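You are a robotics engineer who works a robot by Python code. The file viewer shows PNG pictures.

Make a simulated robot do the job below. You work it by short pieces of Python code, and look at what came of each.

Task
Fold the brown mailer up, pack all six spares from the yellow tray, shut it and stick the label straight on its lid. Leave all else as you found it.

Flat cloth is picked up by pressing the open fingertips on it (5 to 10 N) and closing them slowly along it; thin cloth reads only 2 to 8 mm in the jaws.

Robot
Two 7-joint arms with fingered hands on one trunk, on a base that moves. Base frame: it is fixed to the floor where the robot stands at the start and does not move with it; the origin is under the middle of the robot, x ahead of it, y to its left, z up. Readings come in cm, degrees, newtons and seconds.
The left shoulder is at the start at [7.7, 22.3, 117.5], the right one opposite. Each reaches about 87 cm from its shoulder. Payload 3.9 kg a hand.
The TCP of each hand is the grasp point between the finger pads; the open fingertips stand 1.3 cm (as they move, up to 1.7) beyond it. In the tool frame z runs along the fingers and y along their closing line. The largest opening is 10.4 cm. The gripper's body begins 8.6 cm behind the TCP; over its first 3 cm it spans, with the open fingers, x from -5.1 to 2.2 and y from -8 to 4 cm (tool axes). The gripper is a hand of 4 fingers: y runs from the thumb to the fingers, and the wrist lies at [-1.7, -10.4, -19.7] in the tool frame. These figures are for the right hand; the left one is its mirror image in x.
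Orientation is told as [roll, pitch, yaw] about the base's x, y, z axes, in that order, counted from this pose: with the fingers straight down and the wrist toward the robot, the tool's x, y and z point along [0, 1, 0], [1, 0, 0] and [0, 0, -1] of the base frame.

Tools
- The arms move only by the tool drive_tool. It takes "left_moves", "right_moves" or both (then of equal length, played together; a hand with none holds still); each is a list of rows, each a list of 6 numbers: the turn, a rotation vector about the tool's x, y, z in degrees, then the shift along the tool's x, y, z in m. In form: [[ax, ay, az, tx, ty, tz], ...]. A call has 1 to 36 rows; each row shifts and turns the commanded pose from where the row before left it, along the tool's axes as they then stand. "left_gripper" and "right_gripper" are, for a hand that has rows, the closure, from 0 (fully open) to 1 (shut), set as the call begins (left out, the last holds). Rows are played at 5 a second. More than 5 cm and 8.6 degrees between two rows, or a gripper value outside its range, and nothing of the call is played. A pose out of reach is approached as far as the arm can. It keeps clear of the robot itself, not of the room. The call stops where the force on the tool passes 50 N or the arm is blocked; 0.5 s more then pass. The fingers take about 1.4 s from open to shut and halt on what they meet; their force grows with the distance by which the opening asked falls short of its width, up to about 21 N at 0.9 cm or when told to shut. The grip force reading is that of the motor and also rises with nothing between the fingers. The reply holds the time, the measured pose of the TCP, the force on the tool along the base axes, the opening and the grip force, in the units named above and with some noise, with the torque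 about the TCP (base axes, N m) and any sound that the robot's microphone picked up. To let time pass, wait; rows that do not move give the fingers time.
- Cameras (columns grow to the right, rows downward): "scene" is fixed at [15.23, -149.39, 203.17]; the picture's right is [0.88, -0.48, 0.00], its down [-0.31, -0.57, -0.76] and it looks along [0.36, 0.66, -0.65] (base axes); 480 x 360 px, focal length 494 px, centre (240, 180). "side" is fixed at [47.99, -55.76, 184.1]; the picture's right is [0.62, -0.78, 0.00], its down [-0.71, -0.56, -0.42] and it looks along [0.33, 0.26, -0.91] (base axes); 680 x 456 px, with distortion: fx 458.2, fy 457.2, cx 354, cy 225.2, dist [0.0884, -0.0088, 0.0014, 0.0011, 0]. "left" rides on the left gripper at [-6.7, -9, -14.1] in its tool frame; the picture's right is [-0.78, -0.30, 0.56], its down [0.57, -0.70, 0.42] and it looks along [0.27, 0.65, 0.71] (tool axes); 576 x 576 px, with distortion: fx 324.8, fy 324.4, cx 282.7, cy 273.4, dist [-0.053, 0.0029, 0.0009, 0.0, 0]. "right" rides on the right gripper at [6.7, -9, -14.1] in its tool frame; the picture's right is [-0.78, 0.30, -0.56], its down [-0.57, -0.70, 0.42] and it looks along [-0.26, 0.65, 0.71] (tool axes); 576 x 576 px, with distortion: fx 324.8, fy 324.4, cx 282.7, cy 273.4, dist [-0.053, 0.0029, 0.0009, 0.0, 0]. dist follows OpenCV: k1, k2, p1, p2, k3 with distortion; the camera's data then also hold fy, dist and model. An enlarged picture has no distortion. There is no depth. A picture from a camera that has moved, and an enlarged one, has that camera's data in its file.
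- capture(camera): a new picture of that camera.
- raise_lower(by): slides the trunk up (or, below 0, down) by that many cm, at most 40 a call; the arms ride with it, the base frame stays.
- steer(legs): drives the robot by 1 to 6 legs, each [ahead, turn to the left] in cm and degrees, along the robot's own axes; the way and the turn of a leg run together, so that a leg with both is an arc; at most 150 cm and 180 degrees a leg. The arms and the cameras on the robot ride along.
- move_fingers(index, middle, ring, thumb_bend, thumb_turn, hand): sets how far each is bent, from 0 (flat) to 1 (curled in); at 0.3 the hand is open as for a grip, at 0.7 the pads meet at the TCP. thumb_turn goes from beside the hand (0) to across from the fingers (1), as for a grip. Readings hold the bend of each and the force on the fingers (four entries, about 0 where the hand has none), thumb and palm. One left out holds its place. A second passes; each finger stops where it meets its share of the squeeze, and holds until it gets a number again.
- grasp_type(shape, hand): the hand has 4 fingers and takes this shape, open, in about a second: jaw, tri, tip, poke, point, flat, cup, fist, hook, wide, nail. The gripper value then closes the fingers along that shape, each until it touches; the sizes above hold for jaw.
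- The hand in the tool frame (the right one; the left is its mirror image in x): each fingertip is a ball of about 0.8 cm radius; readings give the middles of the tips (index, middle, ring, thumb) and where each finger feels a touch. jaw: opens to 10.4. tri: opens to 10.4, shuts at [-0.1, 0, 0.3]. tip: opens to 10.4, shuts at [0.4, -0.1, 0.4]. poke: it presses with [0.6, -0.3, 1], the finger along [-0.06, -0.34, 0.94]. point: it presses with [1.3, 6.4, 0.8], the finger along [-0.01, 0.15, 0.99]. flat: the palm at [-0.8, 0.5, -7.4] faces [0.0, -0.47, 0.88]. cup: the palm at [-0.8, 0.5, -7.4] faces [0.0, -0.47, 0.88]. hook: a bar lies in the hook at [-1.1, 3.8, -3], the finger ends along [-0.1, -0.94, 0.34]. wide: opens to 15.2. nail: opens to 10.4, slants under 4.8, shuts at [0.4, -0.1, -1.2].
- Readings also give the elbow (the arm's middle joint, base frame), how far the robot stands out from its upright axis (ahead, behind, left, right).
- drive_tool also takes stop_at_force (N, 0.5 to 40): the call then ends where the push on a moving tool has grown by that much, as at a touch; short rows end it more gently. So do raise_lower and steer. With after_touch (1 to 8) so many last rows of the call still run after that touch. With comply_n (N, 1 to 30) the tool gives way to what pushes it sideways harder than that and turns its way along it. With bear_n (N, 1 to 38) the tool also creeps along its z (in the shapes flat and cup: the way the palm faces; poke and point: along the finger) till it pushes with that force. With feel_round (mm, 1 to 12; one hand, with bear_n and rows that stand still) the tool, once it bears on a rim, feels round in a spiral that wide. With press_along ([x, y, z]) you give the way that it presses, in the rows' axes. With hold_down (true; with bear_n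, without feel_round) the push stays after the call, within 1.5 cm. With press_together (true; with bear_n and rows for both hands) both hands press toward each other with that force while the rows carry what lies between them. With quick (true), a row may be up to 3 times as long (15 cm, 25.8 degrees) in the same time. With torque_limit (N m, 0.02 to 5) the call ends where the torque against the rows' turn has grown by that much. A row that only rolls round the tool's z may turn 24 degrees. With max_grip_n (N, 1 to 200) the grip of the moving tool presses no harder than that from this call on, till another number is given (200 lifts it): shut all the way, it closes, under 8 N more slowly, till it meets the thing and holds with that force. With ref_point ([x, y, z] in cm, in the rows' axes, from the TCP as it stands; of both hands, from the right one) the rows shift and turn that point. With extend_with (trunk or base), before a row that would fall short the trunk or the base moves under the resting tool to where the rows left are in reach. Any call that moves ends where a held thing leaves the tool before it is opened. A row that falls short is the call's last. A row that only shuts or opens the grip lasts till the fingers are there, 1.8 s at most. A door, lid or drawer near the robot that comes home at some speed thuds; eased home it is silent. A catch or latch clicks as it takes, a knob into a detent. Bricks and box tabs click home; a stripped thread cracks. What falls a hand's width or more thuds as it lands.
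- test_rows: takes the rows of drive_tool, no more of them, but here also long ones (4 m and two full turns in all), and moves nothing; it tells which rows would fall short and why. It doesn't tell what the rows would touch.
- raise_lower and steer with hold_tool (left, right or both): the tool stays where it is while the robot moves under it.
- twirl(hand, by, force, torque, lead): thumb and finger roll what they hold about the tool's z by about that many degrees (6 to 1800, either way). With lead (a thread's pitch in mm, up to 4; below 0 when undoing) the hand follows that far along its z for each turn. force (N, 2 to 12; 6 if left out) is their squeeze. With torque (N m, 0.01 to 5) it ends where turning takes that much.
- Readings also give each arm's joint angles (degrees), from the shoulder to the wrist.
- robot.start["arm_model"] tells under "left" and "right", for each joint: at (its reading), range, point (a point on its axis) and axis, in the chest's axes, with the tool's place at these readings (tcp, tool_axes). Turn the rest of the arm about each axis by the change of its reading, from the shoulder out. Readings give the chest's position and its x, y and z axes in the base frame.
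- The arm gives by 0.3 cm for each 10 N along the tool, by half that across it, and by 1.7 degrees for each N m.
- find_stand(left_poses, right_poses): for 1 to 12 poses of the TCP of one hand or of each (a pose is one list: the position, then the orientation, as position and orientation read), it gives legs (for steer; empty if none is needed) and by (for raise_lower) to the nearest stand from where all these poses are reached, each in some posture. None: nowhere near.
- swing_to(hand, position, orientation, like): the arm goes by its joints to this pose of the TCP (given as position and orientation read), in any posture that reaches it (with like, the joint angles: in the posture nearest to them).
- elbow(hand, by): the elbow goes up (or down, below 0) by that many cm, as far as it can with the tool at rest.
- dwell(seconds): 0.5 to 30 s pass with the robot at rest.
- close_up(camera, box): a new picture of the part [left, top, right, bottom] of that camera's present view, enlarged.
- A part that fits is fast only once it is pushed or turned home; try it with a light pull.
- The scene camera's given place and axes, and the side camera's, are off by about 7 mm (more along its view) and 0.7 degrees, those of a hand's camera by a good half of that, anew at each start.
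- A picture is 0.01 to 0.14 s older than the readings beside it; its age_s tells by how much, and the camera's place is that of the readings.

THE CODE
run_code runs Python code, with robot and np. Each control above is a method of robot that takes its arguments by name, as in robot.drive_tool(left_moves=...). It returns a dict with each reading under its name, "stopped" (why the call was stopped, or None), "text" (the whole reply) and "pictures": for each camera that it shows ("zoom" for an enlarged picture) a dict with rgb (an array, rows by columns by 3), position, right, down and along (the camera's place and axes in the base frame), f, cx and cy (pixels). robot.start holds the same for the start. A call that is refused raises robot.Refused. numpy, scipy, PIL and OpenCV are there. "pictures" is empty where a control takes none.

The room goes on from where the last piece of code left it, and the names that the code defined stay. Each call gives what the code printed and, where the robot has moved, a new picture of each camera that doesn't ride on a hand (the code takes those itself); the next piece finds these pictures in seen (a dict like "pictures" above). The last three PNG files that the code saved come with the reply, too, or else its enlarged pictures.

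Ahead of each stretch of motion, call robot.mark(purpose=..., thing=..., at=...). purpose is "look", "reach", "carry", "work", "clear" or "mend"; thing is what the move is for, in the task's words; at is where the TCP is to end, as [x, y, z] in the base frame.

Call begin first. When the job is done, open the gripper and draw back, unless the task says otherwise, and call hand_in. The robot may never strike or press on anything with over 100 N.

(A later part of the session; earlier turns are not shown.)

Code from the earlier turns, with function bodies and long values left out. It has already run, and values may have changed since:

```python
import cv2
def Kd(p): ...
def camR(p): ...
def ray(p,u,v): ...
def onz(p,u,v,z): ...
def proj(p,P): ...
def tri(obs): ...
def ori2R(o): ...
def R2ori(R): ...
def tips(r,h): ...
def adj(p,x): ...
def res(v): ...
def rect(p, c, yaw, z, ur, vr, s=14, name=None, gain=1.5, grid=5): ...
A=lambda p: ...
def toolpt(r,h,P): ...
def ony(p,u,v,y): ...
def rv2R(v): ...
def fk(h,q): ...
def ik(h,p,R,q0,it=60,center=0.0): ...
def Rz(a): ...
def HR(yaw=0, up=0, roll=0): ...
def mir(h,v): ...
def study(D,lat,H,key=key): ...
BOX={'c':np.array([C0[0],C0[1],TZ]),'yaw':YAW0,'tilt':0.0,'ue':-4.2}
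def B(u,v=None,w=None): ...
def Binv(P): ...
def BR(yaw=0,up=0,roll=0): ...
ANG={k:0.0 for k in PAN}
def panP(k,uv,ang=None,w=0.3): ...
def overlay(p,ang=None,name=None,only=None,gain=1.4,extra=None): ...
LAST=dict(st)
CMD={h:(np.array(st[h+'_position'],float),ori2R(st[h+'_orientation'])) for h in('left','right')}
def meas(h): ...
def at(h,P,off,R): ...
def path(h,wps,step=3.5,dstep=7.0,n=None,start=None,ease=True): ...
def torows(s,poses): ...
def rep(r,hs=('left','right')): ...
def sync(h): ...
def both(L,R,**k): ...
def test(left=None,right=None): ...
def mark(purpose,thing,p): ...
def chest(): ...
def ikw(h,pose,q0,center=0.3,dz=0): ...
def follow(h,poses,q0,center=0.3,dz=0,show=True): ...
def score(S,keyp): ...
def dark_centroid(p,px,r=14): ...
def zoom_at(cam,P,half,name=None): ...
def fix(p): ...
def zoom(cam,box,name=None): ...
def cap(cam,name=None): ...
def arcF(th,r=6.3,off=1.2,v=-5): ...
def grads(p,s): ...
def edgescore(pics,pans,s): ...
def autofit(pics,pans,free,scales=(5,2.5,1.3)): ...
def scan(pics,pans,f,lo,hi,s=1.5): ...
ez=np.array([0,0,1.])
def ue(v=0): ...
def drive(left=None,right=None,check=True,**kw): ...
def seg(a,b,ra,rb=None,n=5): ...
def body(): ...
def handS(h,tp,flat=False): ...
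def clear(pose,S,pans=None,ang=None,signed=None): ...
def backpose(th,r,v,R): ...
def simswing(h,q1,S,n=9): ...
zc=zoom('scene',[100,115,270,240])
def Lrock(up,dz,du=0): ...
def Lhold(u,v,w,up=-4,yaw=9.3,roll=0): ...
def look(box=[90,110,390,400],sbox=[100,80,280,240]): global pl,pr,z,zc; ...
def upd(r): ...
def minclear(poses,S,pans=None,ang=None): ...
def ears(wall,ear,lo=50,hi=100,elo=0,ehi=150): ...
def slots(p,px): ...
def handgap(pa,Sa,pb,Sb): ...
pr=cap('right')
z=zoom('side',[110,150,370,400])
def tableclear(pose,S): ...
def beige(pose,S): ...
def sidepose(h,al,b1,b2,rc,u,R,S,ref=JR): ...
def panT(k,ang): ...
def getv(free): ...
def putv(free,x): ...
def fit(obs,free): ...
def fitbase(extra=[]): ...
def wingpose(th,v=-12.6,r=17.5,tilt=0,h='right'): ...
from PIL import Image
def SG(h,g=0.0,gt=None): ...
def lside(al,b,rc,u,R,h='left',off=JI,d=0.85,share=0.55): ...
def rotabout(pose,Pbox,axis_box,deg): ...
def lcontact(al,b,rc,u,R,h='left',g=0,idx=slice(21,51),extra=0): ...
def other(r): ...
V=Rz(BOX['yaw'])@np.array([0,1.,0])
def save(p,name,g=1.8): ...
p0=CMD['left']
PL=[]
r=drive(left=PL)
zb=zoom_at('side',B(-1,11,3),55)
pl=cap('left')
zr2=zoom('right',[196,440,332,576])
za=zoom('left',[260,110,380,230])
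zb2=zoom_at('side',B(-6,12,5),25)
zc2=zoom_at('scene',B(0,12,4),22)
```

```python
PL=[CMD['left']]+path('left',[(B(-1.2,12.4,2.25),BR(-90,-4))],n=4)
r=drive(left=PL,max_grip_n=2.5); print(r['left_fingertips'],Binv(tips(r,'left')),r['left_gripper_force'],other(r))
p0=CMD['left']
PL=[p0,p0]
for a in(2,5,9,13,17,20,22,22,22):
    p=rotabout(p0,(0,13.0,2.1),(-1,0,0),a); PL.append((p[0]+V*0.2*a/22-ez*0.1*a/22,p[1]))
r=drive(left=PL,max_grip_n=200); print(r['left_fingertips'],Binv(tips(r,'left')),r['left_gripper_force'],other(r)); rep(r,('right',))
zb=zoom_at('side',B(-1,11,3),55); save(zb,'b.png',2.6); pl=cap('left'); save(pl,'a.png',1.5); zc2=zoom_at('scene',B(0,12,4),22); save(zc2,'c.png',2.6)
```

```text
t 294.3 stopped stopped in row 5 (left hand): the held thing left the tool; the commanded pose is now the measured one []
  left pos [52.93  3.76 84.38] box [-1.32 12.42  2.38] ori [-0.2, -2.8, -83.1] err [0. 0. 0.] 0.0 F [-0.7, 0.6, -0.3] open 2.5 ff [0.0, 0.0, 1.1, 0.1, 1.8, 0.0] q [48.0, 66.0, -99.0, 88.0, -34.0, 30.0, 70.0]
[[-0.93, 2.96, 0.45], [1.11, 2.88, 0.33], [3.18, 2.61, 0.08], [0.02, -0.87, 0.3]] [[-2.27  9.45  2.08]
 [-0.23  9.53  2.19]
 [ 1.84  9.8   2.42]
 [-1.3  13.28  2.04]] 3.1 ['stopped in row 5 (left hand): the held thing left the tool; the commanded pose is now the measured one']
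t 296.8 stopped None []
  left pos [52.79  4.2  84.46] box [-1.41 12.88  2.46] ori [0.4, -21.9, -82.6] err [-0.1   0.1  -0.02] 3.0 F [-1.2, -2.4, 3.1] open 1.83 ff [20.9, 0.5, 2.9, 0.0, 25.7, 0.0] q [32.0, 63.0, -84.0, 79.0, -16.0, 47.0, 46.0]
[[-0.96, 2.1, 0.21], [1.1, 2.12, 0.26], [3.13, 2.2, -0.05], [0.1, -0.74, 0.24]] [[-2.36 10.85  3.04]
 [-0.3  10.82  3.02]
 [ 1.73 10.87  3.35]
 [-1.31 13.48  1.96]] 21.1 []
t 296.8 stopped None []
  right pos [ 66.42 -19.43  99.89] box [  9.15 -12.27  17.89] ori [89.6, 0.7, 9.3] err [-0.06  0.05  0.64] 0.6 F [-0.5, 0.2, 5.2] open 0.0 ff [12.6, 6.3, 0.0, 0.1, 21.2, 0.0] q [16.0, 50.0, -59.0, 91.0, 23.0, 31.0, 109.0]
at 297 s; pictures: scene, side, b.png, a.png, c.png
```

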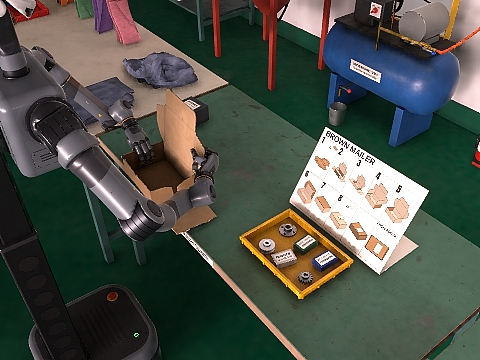

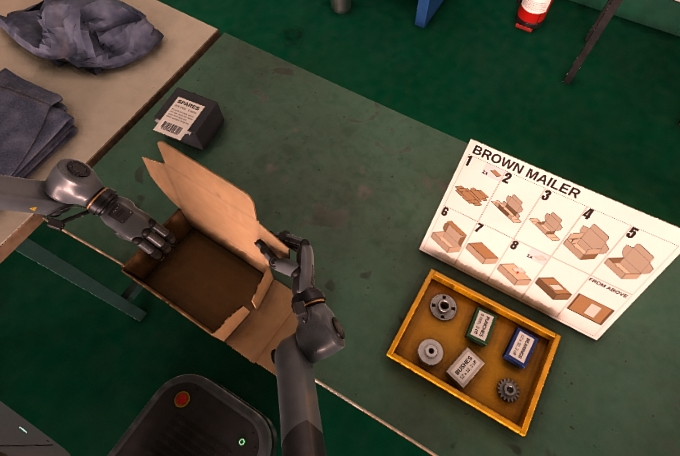

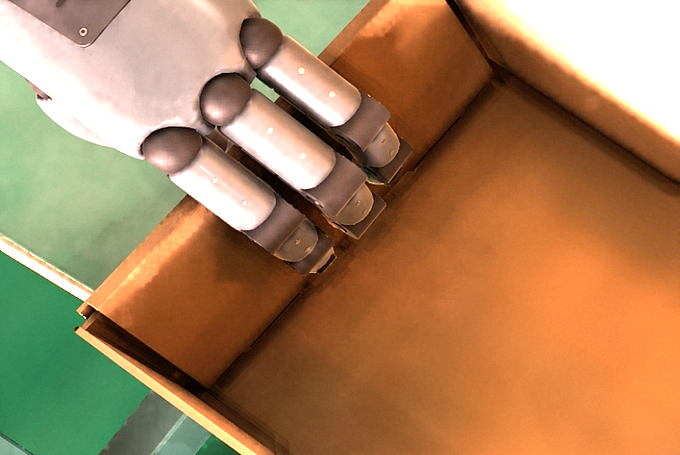

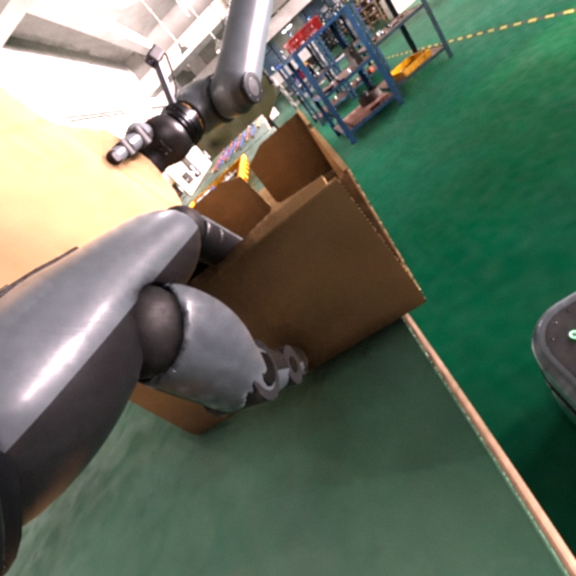

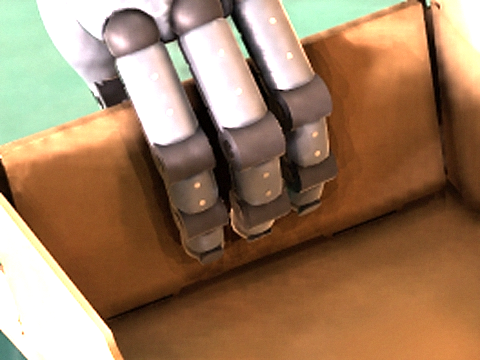

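```python
look(); ANG.update(sL=90,pL=70,iL=103,front=84,back=82,lid=0)
autofit([z,zc,pr],['iR','sR','base','wL','lid','flap','wR','back','front'],['x','y','yaw','back','lid','front'],scales=(6,3,1.5))
overlay(z,name='a.png'); 
za=zoom('left',[270,120,390,240]); save(za,'b.png',2.0)
zr2=zoom('right',[180,420,336,576]); save(zr2,'c.png',3.2)
```

```text
{'x': 55.2, 'y': -8.13, 'yaw': 4.67, 'back': 92.68, 'lid': -12.61, 'front': 84.44} 710.5
at 297 s; pictures: a.png, b.png, c.png
```

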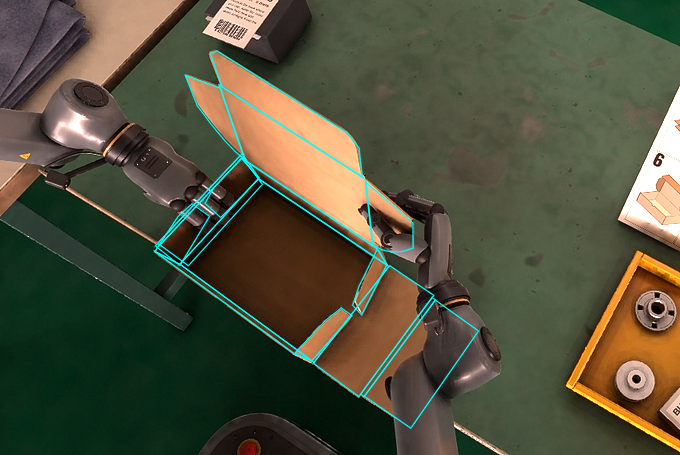

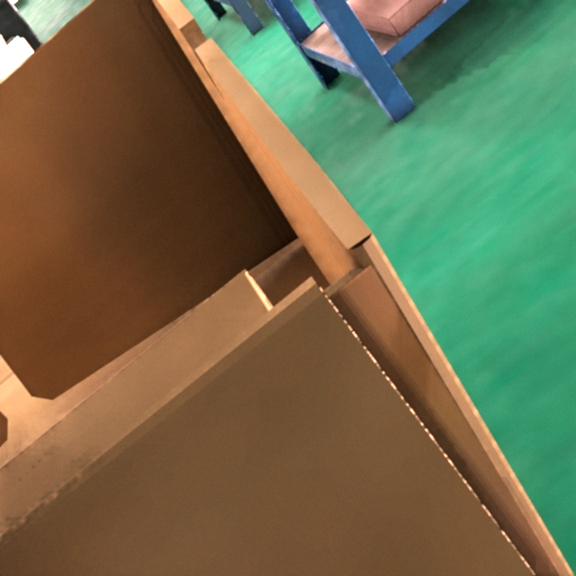

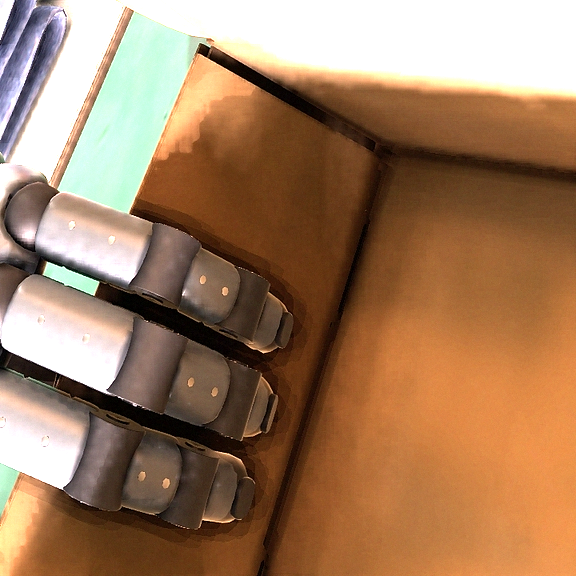

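```python
s1=zoom_at('side',B(-4,11.5,3),26); s2=zoom_at('side',B(4.5,11.5,3),26); s3=zoom_at('side',B(0,-12,0),40)
def ov2(p,name,g=2.6,lines=[]):
    im=np.clip(p['rgb'].astype(float)*g,0,255).astype(np.uint8).copy()
    for L in lines:
        Q=proj(p,B(np.array(L,float))); cv2.polylines(im,[(Q*16).astype(np.int32)],False,(0,255,255),1,cv2.LINE_AA,4)
    Image.fromarray(im).save(name)
LN=[[(-8.35,s*12.1,0.3),(-5.9,s*12.1,0.3)] for s in(1,-1)]+[[(-2.9,s*12.1,0.3),(2.9,s*12.1,0.3)] for s in(1,-1)]+[[(5.9,s*12.1,0.3),(8.35,s*12.1,0.3)] for s in(1,-1)]
ov2(s1,'a.png',lines=LN); ov2(s2,'b.png',lines=LN); ov2(s3,'c.png',lines=LN)
```

```text
at 297 s; pictures: a.png, b.png, c.png
```

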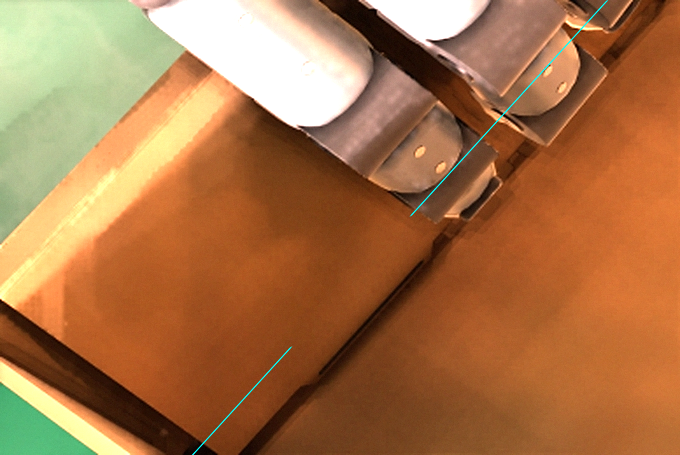

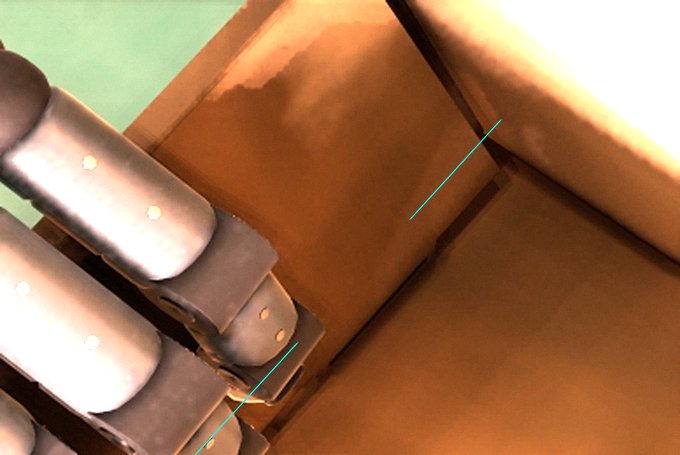

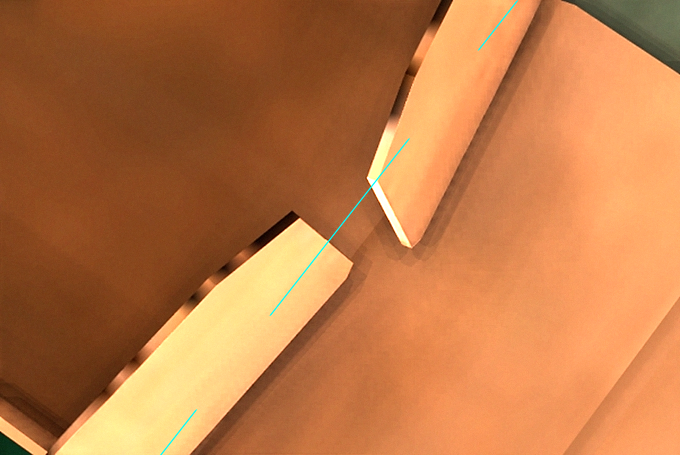

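```python
U=Rz(BOX['yaw'])@np.array([1.,0,0]); V=Rz(BOX['yaw'])@np.array([0,1.,0])
print('right',Binv(meas('right')[0]),Binv(CMD['right'][0]),'left tips',Binv(tips(LAST,'left')))
FI=np.array([0.0,2.3,0.3])   # mid finger line, tool frame
def lp(v,w,up,u=-1.3): 
    R=BR(-90,up); return (B(u,v,w)-R@FI,R)
pr0=CMD['right']; pr1=(pr0[0]+ez*0.4-U*0.8,pr0[1])
PL=[CMD['left']]+path('left',[lp(10.35,1.4,-6)],n=5); PR=path('right',[pr1],n=6)
for up,v,w in[(-6,10.35,1.4),(18,10.9,2.0)]:
    p=lp(v,w,up); print(Binv(p[0]),Binv(p[0]+p[1]@np.array([0,-0.8,0.25])),minclear([p],SG('left',0.7,1)[:21],['sL','pL','iL']),clear(p,SG('left',0.7,1)[[21,22,23,31,32,33,41,42,43,51,52,53]],['sL','pL','iL']))
```

```text
right [ 10.27 -12.18  17.89] [ 10.33 -12.23  17.25] left tips [[-2.25 10.41  3.04]
 [-0.19 10.48  3.02]
 [ 1.83 10.62  3.35]
 [-1.32 13.09  1.96]]
[-1.3  12.61  1.94] [-1.3  13.43  1.77] [('pL', 0.9, 11, 8.5)] {'sL': (0.22, 11), 'pL': (0.3, 10), 'iL': (0.99, 10)}
[-1.3  13.18  1.57] [-1.3  13.86  1.09] [('pL', 0.35, 5, 8.6)] {'sL': (-0.25, 1), 'pL': (-0.73, 1), 'iL': (-1.11, 2)}
at 297 s; pictures: none, as the robot has not moved
```

```python
print(LAST.get('left_touch'),LAST['left_finger forces'],LAST['left_bend'],LAST['left_torque'])
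p=meas('left'); T=[t for t in LAST['left_touch'] if t is not None]; print(Binv(p[0]+np.array(T)@p[1].T))
S=SG('left',0.72,1); print(clear(p,S[21:51],['sL','pL','iL']),clear(p,S[:21],['sL','pL','iL']))
zc2=zoom_at('scene',B(0,12,8),16); save(zc2,'c.png',2.2); zl=zoom('left',[120,140,300,320]); save(zl,'a.png',2.2); zr2=zoom('right',[140,440,276,576]); save(zr2,'b.png',2.2)
```

```text
[[-1.05, 2.79, -5.18], [1.2, 1.39, 0.02], [3.35, 2.98, -5.2], [0.06, -0.24, 0.32]] [20.9, 0.5, 2.9, 0.0, 25.7, 0.0] [0.61, 0.61, 0.6, 0.71, 1.0] [1.66, 0.12, 0.19]
[[-2.45 11.77  8.3 ]
 [-0.13 11.25  2.97]
 [ 1.96 11.83  8.42]
 [-1.34 12.59  2.07]]
{'sL': (0.31, 2), 'pL': (-0.44, 2), 'iL': (-0.49, 2)} {'sL': (1.2, 0), 'pL': (1.09, 0), 'iL': (1.33, 0)}
at 297 s; pictures: c.png, a.png, b.png
```

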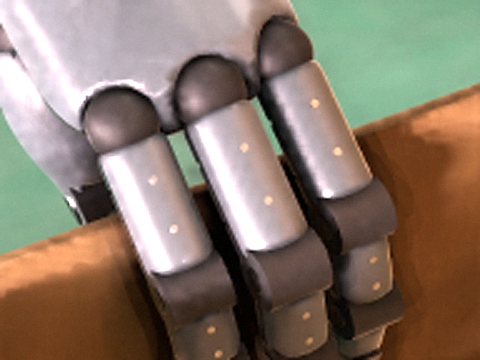

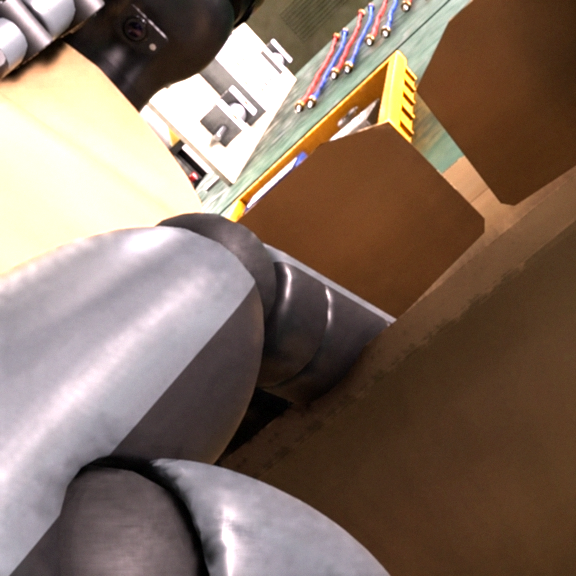

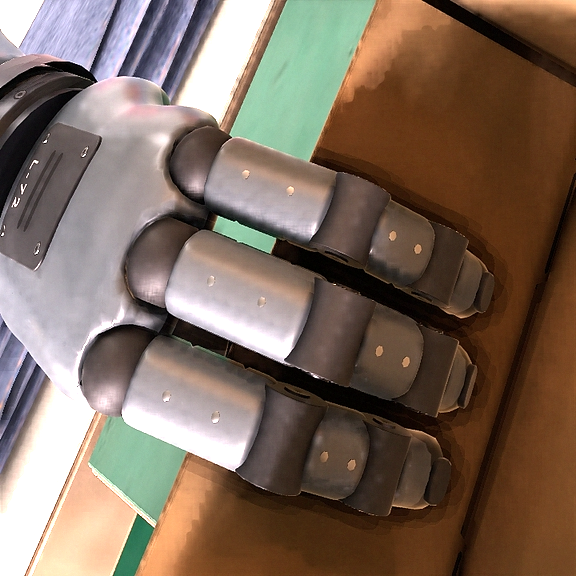

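```python
ANG.update(sL=88,pL=68,iL=106)
KN=[21,22,23,24,31,32,33,34,41,42,43,44]; TH=[51,52,53,54,55,56,57]
for up,v,w,g in[(-22,10.4,1.5,0.68),(-15,10.4,1.5,0.68),(-8,10.6,1.7,0.72),(0,10.9,1.9,0.8),(6,11.3,2.1,0.88),(10,11.3,2.2,0.88)]:
    S=SG('left',g,1); R=BR(-90,up); p=(B(-1.3,v,w)-R@np.array([0,S[40,1],0.3]),R)
    f=lambda I:min(c[0] for c in clear(p,S[I],['sL','pL','iL']).values())
    print(up,'tcp',Binv(p[0]),'thumb',Binv(p[0]+R@S[60,:3]),'palm',f(list(range(21))),'knuck',f(KN),'thumbbase',f(TH),ikw('left',p,np.array(LAST['left_joint angles']))[0].round(0))
```

```text
-22 tcp [-1.3  12.58  2.7 ] thumb [-1.3  13.52  2.76] palm 2.66 knuck 3.12 thumbbase -1.38 [  76.   55. -122.   90.  -68.   26.  119.]
-15 tcp [-1.3  12.71  2.43] thumb [-1.3  13.65  2.37] palm 1.93 knuck 2.61 thumbbase -0.74 [  71.   59. -121.   91.  -53.   23.   99.]
-8 tcp [-1.3  12.8   2.31] thumb [-1.3  13.73  2.14] palm 1.35 knuck 2.02 thumbbase -0.06 [  61.   63. -111.   90.  -46.   26.   86.]
0 tcp [-1.3  12.75  2.2 ] thumb [-1.3  13.65  1.9 ] palm 0.95 knuck 1.36 thumbbase 0.73 [  51.   65. -101.   87.  -37.   31.   72.]
6 tcp [-1.3  12.76  2.25] thumb [-1.3  13.63  1.86] palm 0.73 knuck 0.73 thumbbase 1.02 [ 45.  65. -95.  85. -31.  35.  63.]
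10 tcp [-1.3  12.77  2.25] thumb [-1.3  13.6   1.79] palm 0.61 knuck 0.32 thumbbase 1.2 [ 41.  65. -92.  83. -27.  39.  58.]
at 297 s; pictures: none, as the robot has not moved
```

```python
pA=(B(-1.3,12.45,2.1),BR(-90,-6))
PL=path('left',[(B(-1.3,12.45,2.45),BR(-90,8)),pA],n=6); PR=path('right',[pr1],n=6)
r=drive(left=PL,right=PR,lg=0.62); print(r['left_fingertips'],Binv(tips(r,'left')),r.get('left_touch'),other(r))
PL=[pA]*4+[(B(-1.3,12.45+0.1*a/14,2.1+0.1*a/14),BR(-90,-6+a)) for a in(2,5,8,11,14,14,14)]
r=drive(left=PL,lg=1.0); print(r['left_fingertips'],Binv(tips(r,'left')),r.get('left_touch'),r['left_gripper_force'],other(r)); rep(r,('right',))
zb=zoom_at('side',B(-1,11,3),55); save(zb,'b.png',2.6); pl=cap('left'); save(pl,'a.png',1.5); zc2=zoom_at('scene',B(0,12,4),22); save(zc2,'c.png',2.6)
```

```text
t 298.5 stopped None []
  left pos [52.88  4.15 83.9 ] box [-1.31 12.43  1.9 ] ori [0.1, 6.0, -84.9] err [-0.01 -0.02 -0.2 ] 0.4 F [-0.3, 0.5, -0.1] open 4.11 ff [0.0, 0.1, 0.0, 0.0, 0.1, 0.0] q [58.0, 64.0, -108.0, 89.0, -44.0, 27.0, 83.0]
  right pos [ 65.87 -19.62  99.96] box [  9.7  -12.32  17.96] ori [89.4, 0.7, 9.1] err [ 0.18 -0.07  0.31] 0.5 F [-0.2, -0.4, -0.4] open 0.0 ff [11.5, 7.6, 1.3, 0.1, 20.1, 0.0] q [14.0, 51.0, -58.0, 93.0, 23.0, 30.0, 108.0]
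[[-0.89, 2.89, 0.39], [1.14, 2.72, 0.42], [3.24, 2.75, 0.04], [0.0, -2.83, 0.1]] [[-2.18  9.59  1.21]
 [-0.15  9.77  1.2 ]
 [ 1.95  9.72  1.58]
 [-1.33 15.25  2.1 ]] None []
t 303.1 stopped None []
  left pos [53.05  4.38 84.01] box [-1.12 12.64  2.01] ori [0.0, -7.8, -85.4] err [ 0.17  0.11 -0.19] 0.2 F [-1.6, 1.9, -0.6] open 1.22 ff [6.7, 5.1, 2.7, 0.0, 16.5, 0.0] q [43.0, 65.0, -93.0, 84.0, -30.0, 37.0, 61.0]
[[-0.78, 1.71, 0.36], [1.12, 1.58, 0.37], [3.09, 1.6, 0.07], [-0.06, -0.36, 0.07]] [[-1.9  10.9   1.89]
 [-0.   11.03  1.86]
 [ 1.97 11.04  2.16]
 [-1.18 12.99  1.89]] [[-0.83, 1.18, 0.19], [1.21, 1.03, 0.32], [3.09, 1.17, -0.04], [0.02, 0.18, 0.1]] 20.7 []
t 303.1 stopped None []
  right pos [ 65.75 -19.69  99.98] box [  9.58 -12.38  17.98] ori [89.5, 0.5, 9.4] err [ 0.06 -0.14  0.33] 0.7 F [1.0, -2.0, 1.5] open 0.0 ff [10.8, 7.5, 2.4, 0.0, 19.7, 0.0] q [14.0, 51.0, -58.0, 93.0, 23.0, 30.0, 108.0]
at 303 s; pictures: scene, side, b.png, a.png, c.png
```

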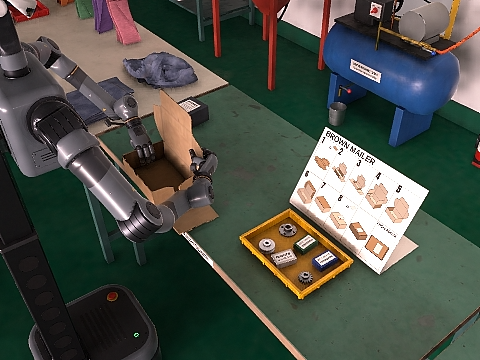

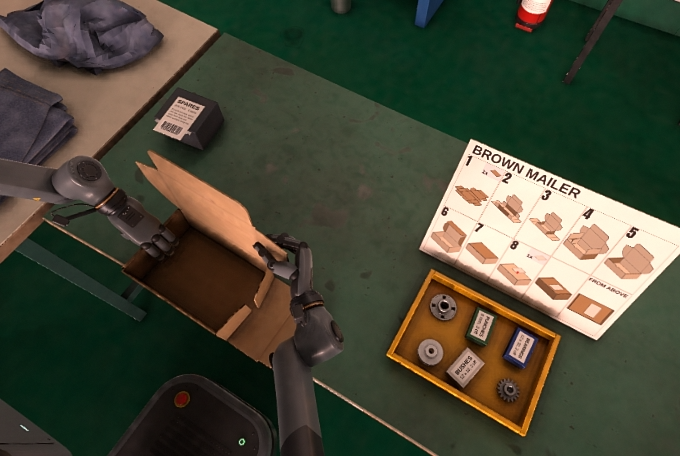

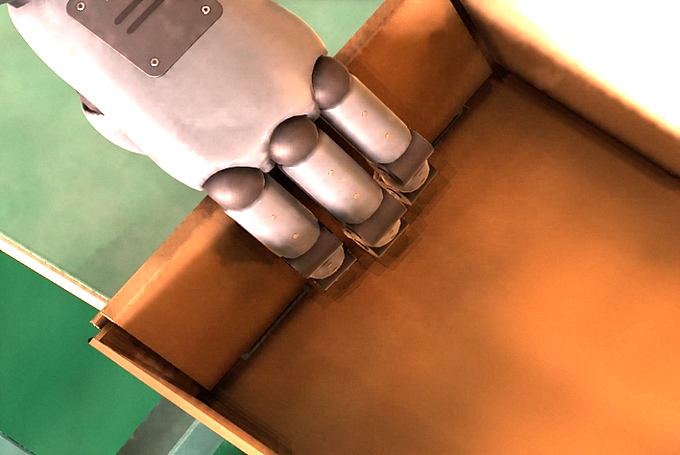

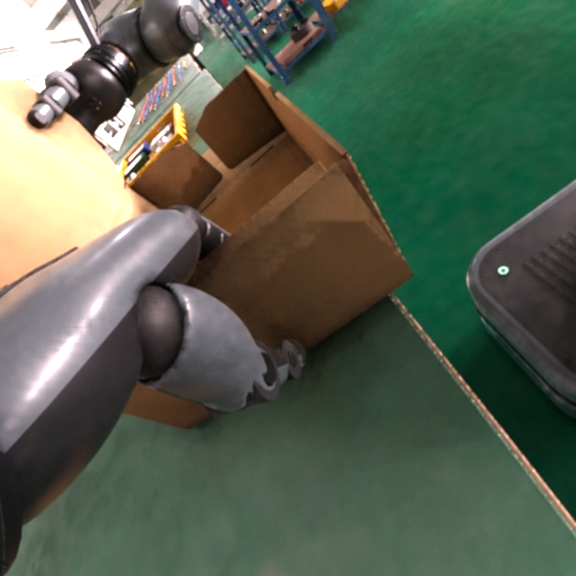

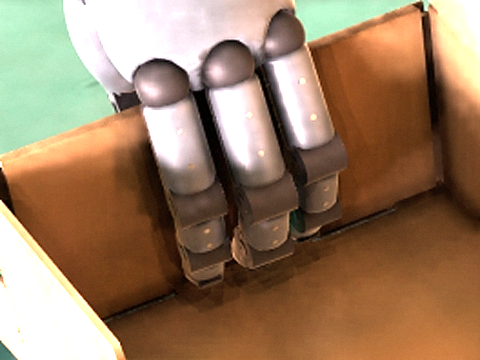

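```python
PL=[(B(-1.3,12.5-0.15*a/16,2.2-0.15*a/16),BR(-90,8-a)) for a in(2,5,8,11,14,16,16)]
r=drive(left=PL); print(r['left_fingertips'],Binv(tips(r,'left')),r.get('left_touch'),r['left_gripper_force'],other(r)); rep(r,('right',))
zb=zoom_at('side',B(-1,11,3),55); save(zb,'b.png',2.6); za=zoom('left',[270,130,390,250]); save(za,'a.png',2.0); zc2=zoom_at('scene',B(0,12,4),22); save(zc2,'c.png',2.6)
```

```text
t 305.0 stopped None []
  left pos [52.78  4.03 84.  ] box [-1.42 12.32  2.  ] ori [-0.2, 7.8, -85.1] err [-0.11 -0.04 -0.05] 0.4 F [-1.2, 0.7, -1.3] open 1.19 ff [6.6, 5.0, 1.8, 0.0, 14.8, 0.1] q [60.0, 63.0, -110.0, 89.0, -47.0, 26.0, 87.0]
[[-0.78, 1.6, 0.29], [1.1, 1.48, 0.22], [3.0, 1.49, -0.12], [-0.02, -0.55, 0.1]] [[-2.19 10.77  1.5 ]
 [-0.31 10.88  1.58]
 [ 1.59 10.84  1.91]
 [-1.44 12.87  1.98]] [[-0.8, 1.08, 0.41], [1.13, 0.96, 0.34], [3.1, 0.89, 0.02], [-0.03, -0.04, 0.16]] 20.8 []
t 305.0 stopped None []
  right pos [ 65.96 -19.7  100.03] box [  9.79 -12.41  18.03] ori [89.4, 0.5, 9.4] err [ 0.27 -0.15  0.38] 0.6 F [0.7, -0.5, -0.3] open 0.0 ff [10.7, 7.2, 2.3, 0.0, 19.5, 0.0] q [14.0, 51.0, -58.0, 93.0, 23.0, 30.0, 108.0]
at 305 s; pictures: scene, side, b.png, a.png, c.png
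```

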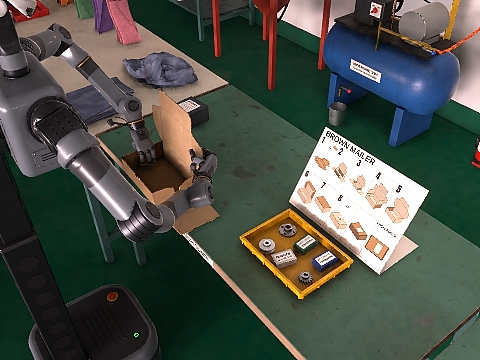

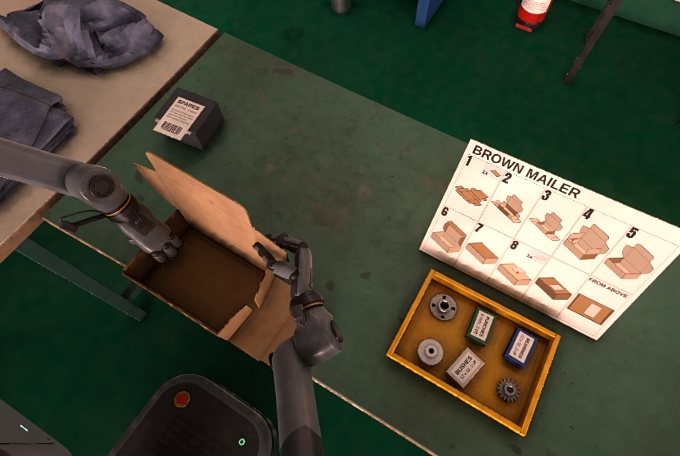

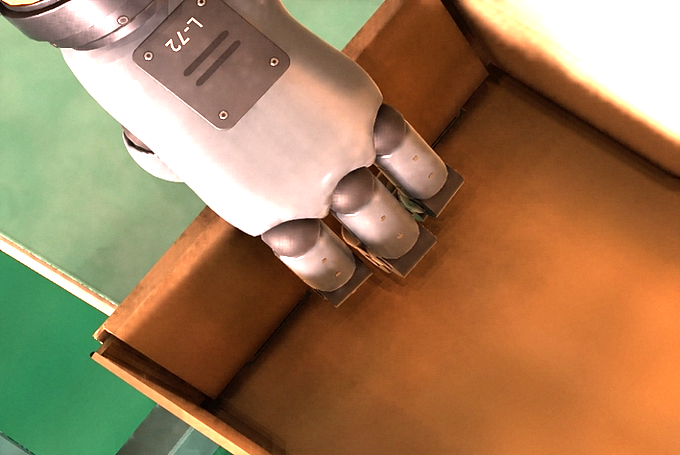

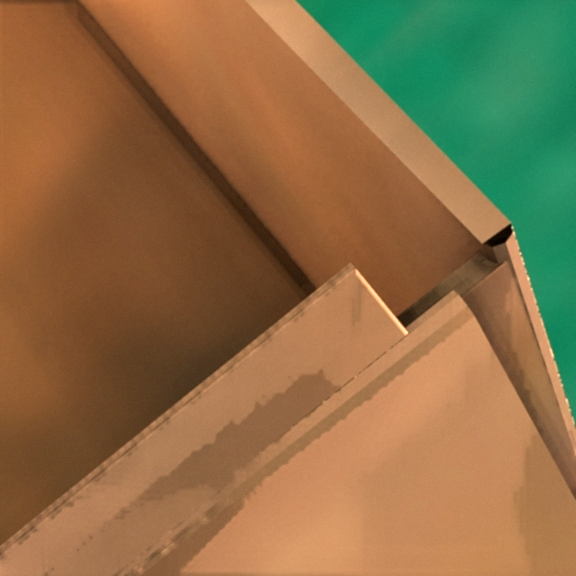

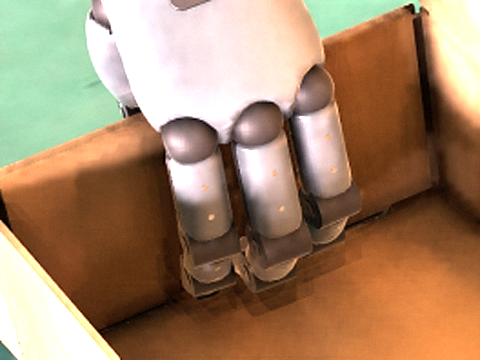

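```python
print(r['text'])
s1=zoom_at('side',B(-4.4,11.8,1),16); s2=zoom_at('side',B(4.4,11.8,1),16); save(s1,'a.png',3.2); save(s2,'b.png',3.2)
zr2=zoom('right',[200,440,336,576]); save(zr2,'c.png',3.2)
```

```text
t: 305.0
left_position: [52.78, 4.03, 84.0]
left_orientation: [-0.2, 7.8, -85.1]
left_ft_force: [-1.2, 0.7, -1.3]
left_torque: [-0.02, -0.02, -0.07]
left_opening: 1.19
left_gripper_force: 20.8
left_shape: jaw
left_bend: [0.65, 0.65, 0.66, 0.73, 1.0]
left_finger forces: [6.6, 5.0, 1.8, 0.0, 14.8, 0.1]
left_fingertips: [[-0.78, 1.6, 0.29], [1.1, 1.48, 0.22], [3.0, 1.49, -0.12], [-0.02, -0.55, 0.1]]
left_touch: [[-0.8, 1.08, 0.41], [1.13, 0.96, 0.34], [3.1, 0.89, 0.02], [-0.03, -0.04, 0.16]]
left_joint angles: [60.3, 62.7, -110.2, 89.4, -46.9, 25.9, 87.0]
left_elbow: [35.55, 27.51, 129.5]
right_position: [65.96, -19.7, 100.03]
right_orientation: [89.4, 0.5, 9.4]
right_ft_force: [0.7, -0.5, -0.3]
right_torque: [0.02, -0.1, -0.01]
right_opening: 0.0
right_gripper_force: 20.7
right_shape: jaw
right_bend: [0.7, 0.71, 0.72, 0.69, 1.0]
right_finger forces: [10.7, 7.2, 2.3, 0.0, 19.5, 0.0]
right_fingertips: [[0.74, 0.48, 0.43], [-1.08, 0.35, 0.37], [-3.01, 0.31, -0.21], [0.01, -0.99, 0.33]]
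right_touch: [[0.72, -0.05, 0.31], [-1.17, -0.23, 0.45], [-3.04, -0.17, -0.06], [-0.02, -0.36, 0.27]]
right_joint angles: [14.4, 50.7, -58.0, 92.6, 22.6, 30.1, 108.4]
right_elbow: [34.07, -59.34, 115.32]
left joints allow a turn about the tool's z of: [270.0, -180.0]
trunk travel left (down, up): [-79.6, 14.4]
robot x, y, heading: [13.45, -18.91, 7.2]
stands out: [56.4, 24.1, 51.1, 50.4]
chest position: [13.64, -18.9, 134.33]
chest axes: [[0.9923, 0.1241, -0.0001], [-0.1241, 0.9923, -0.0002], [0.0001, 0.0002, 1.0]]
at 305 s; pictures: a.png, b.png, c.png
```

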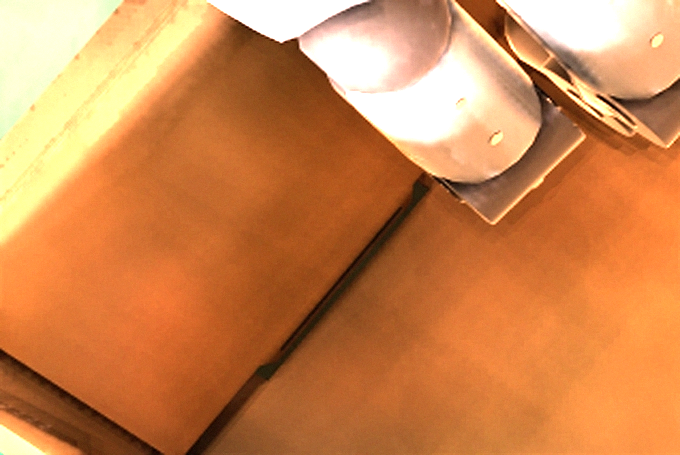

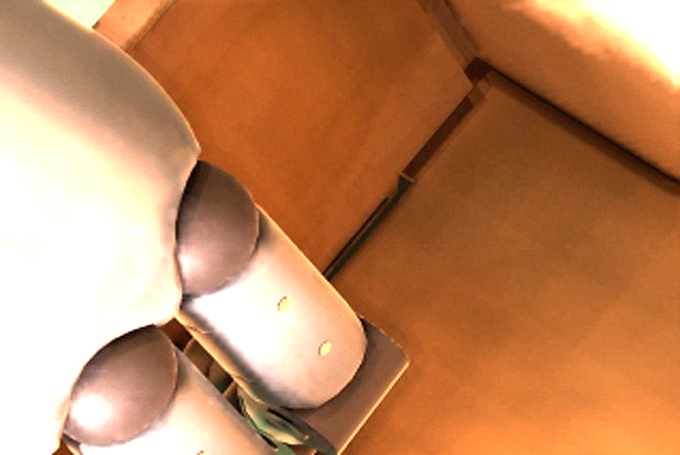

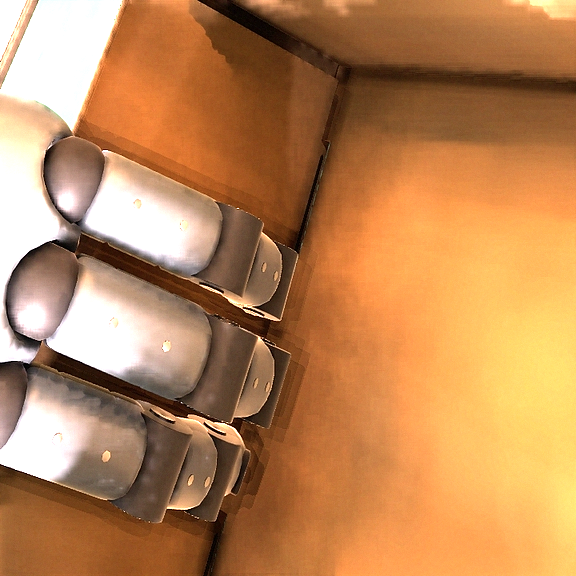

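```python
look(); ANG.update(sL=89,pL=75,iL=106,front=83,back=88,lid=-3)
autofit([z,zc,pr,pl],['iR','sR','base','wL','lid','flap','wR','back','front','sL'],['x','y','yaw','back','lid','front'],scales=(5,2.5,1.4))
overlay(z,name='a.png'); overlay(pl,name='b.png')
p=meas('left'); T=np.array([t for t in LAST['left_touch'] if t is not None]); print(Binv(p[0]+T@p[1].T))
print([round(ue(v),1) for v in(12,0,-12,-20,-28)])
```

```text
{'x': 55.34, 'y': -8.6, 'yaw': 6.73, 'back': 94.64, 'lid': -8.62, 'front': 84.15} 930.8
[[-1.89 11.85  1.45]
 [ 0.04 11.9   1.53]
 [ 2.01 11.87  1.85]
 [-1.09 12.91  1.85]]
[-6.8, -6.4, -6.0, -5.7, -5.4]
at 305 s; pictures: a.png, b.png
```

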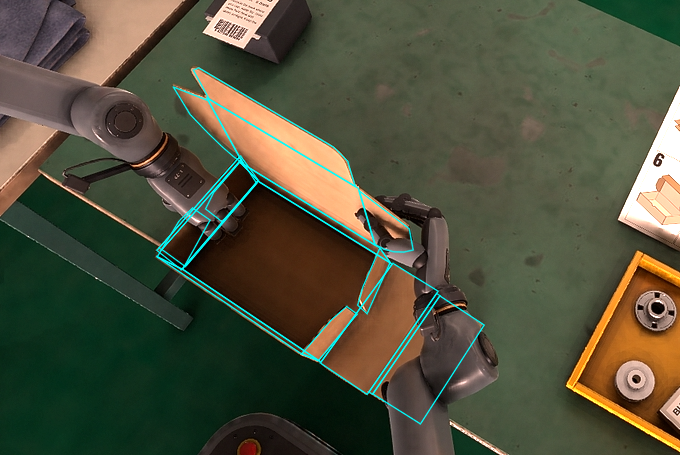

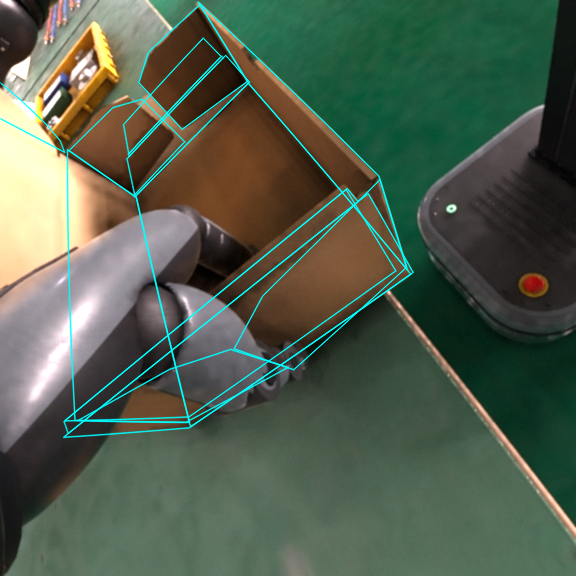

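```python
ANG.update(back=90,lid=-4,eFL=90,eBL=90)
R=BR(-90,0); FM=np.array([0,2.8,0.4])
def ftop(v,w,u=-0.5): return (B(u,v,w)-R@FM,R)
PL=[CMD['left']]+path('left',[ftop(9.7,6.0,-0.8),ftop(10.2,9.6),ftop(11.6,10.5),ftop(12.3,10.0)],step=2.2)
print([c[:2] for c in minclear(PL,SG('left',0.62),['sL','pL','iL','wL','lid','front'])])
mark('work','left side wall of the mailer (press its top down so the tabs click)',ftop(12.3,9.0))
r=drive(left=PL,lg=0.62); print(other(r))
s1=zoom_at('side',B(0,11.8,3),45); save(s1,'a.png',3.0); pl=cap('left'); save(pl,'b.png',1.5); zc2=zoom_at('scene',B(0,12,6),22); save(zc2,'c.png',2.6)
```

```text
[('sL', 0.46), ('sL', 0.87), ('iL', 1.29), ('iL', 1.31), ('iL', 1.08), ('pL', 0.92), ('pL', 0.22)]
t 307.8 stopped None []
  left pos [53.2   6.39 92.5 ] box [-0.37 15.14 10.5 ] ori [0.0, 0.0, -83.2] err [0.13 0.05 0.1 ] 0.1 F [0.1, -0.3, -0.2] open 4.01 ff [0.1, 0.0, 0.0, 0.0, 0.1, 0.1] q [59.0, 77.0, -102.0, 99.0, -40.0, 34.0, 80.0]
[]
at 308 s; pictures: scene, side, a.png, b.png, c.png
```

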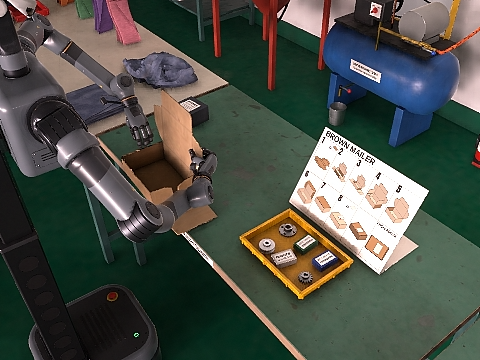

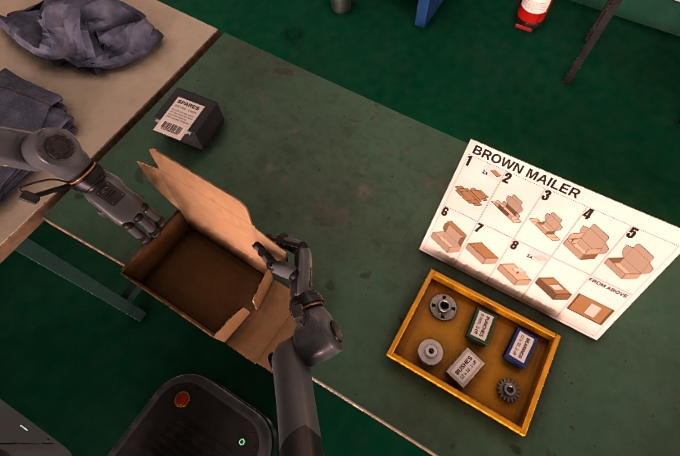

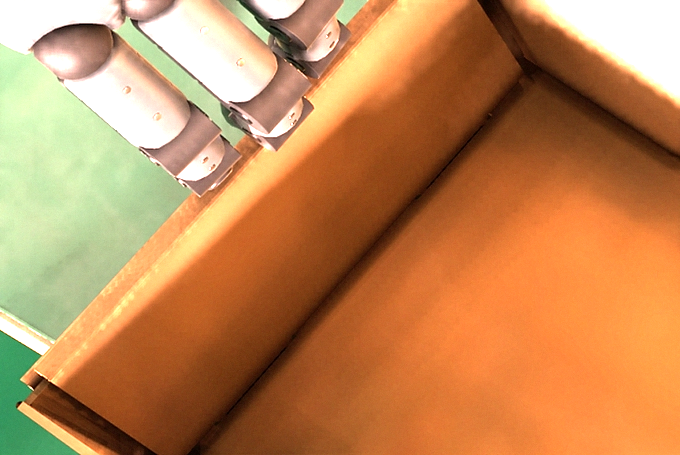

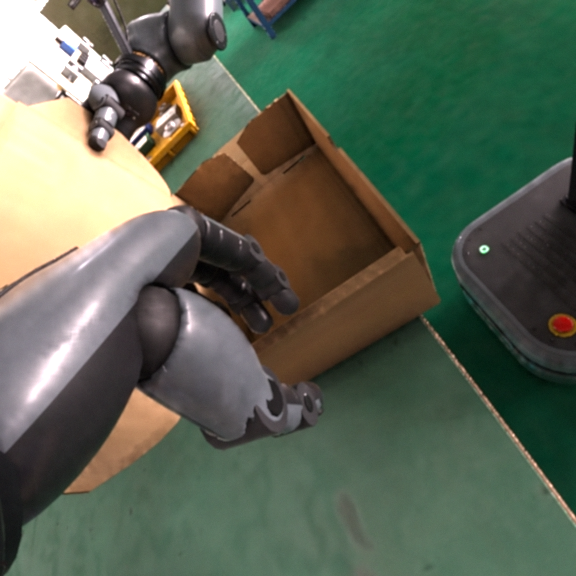

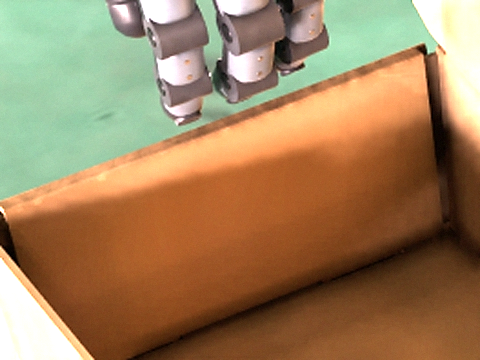

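```python
PL=[ftop(12.3,w) for w in(9.5,9.2,8.9,8.6,8.3,8.0,7.7,7.4)]
r=drive(left=PL,stop_at_force=20); print(r['left_fingertips'],Binv(tips(r,'left')),r.get('left_touch'),other(r))
s1=zoom_at('side',B(0,11.8,3),45); save(s1,'a.png',3.0); za=zoom('left',[340,200,460,320]); save(za,'b.png',2.0); zc2=zoom_at('scene',B(0,12,6),22); save(zc2,'c.png',2.6)
```

```text
t 309.9 stopped stopped in row 8 (left hand): the force on the tool changed by as much as was asked; the commanded pose now lies on the row's line, as far along as the tool got ['heard: click, click']
  left pos [53.3   6.03 91.39] box [-0.31 14.77  9.39] ori [0.5, -1.4, -83.4] err [0. 0. 0.] 0.0 F [-1.9, 0.0, 6.6] open 3.76 ff [0.0, 7.1, 0.0, 0.0, 0.0, 0.0] q [56.0, 76.0, -100.0, 98.0, -38.0, 34.0, 77.0]
[[-0.88, 2.78, 0.41], [1.15, 2.56, 0.33], [3.22, 2.77, 0.0], [0.02, -2.8, 0.31]] [[-1.19 11.98  9.04]
 [ 0.84 12.2   9.13]
 [ 2.9  11.99  9.49]
 [-0.28 17.56  9.01]] [None, [0.94, 2.44, 1.36], None, None] ['heard: click, click', "stopped in row 8 (left hand): the force on the tool changed by as much as was asked; the commanded pose now lies on the row's line, as far along as the tool got"]
at 310 s; pictures: scene, side, a.png, b.png, c.png
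```

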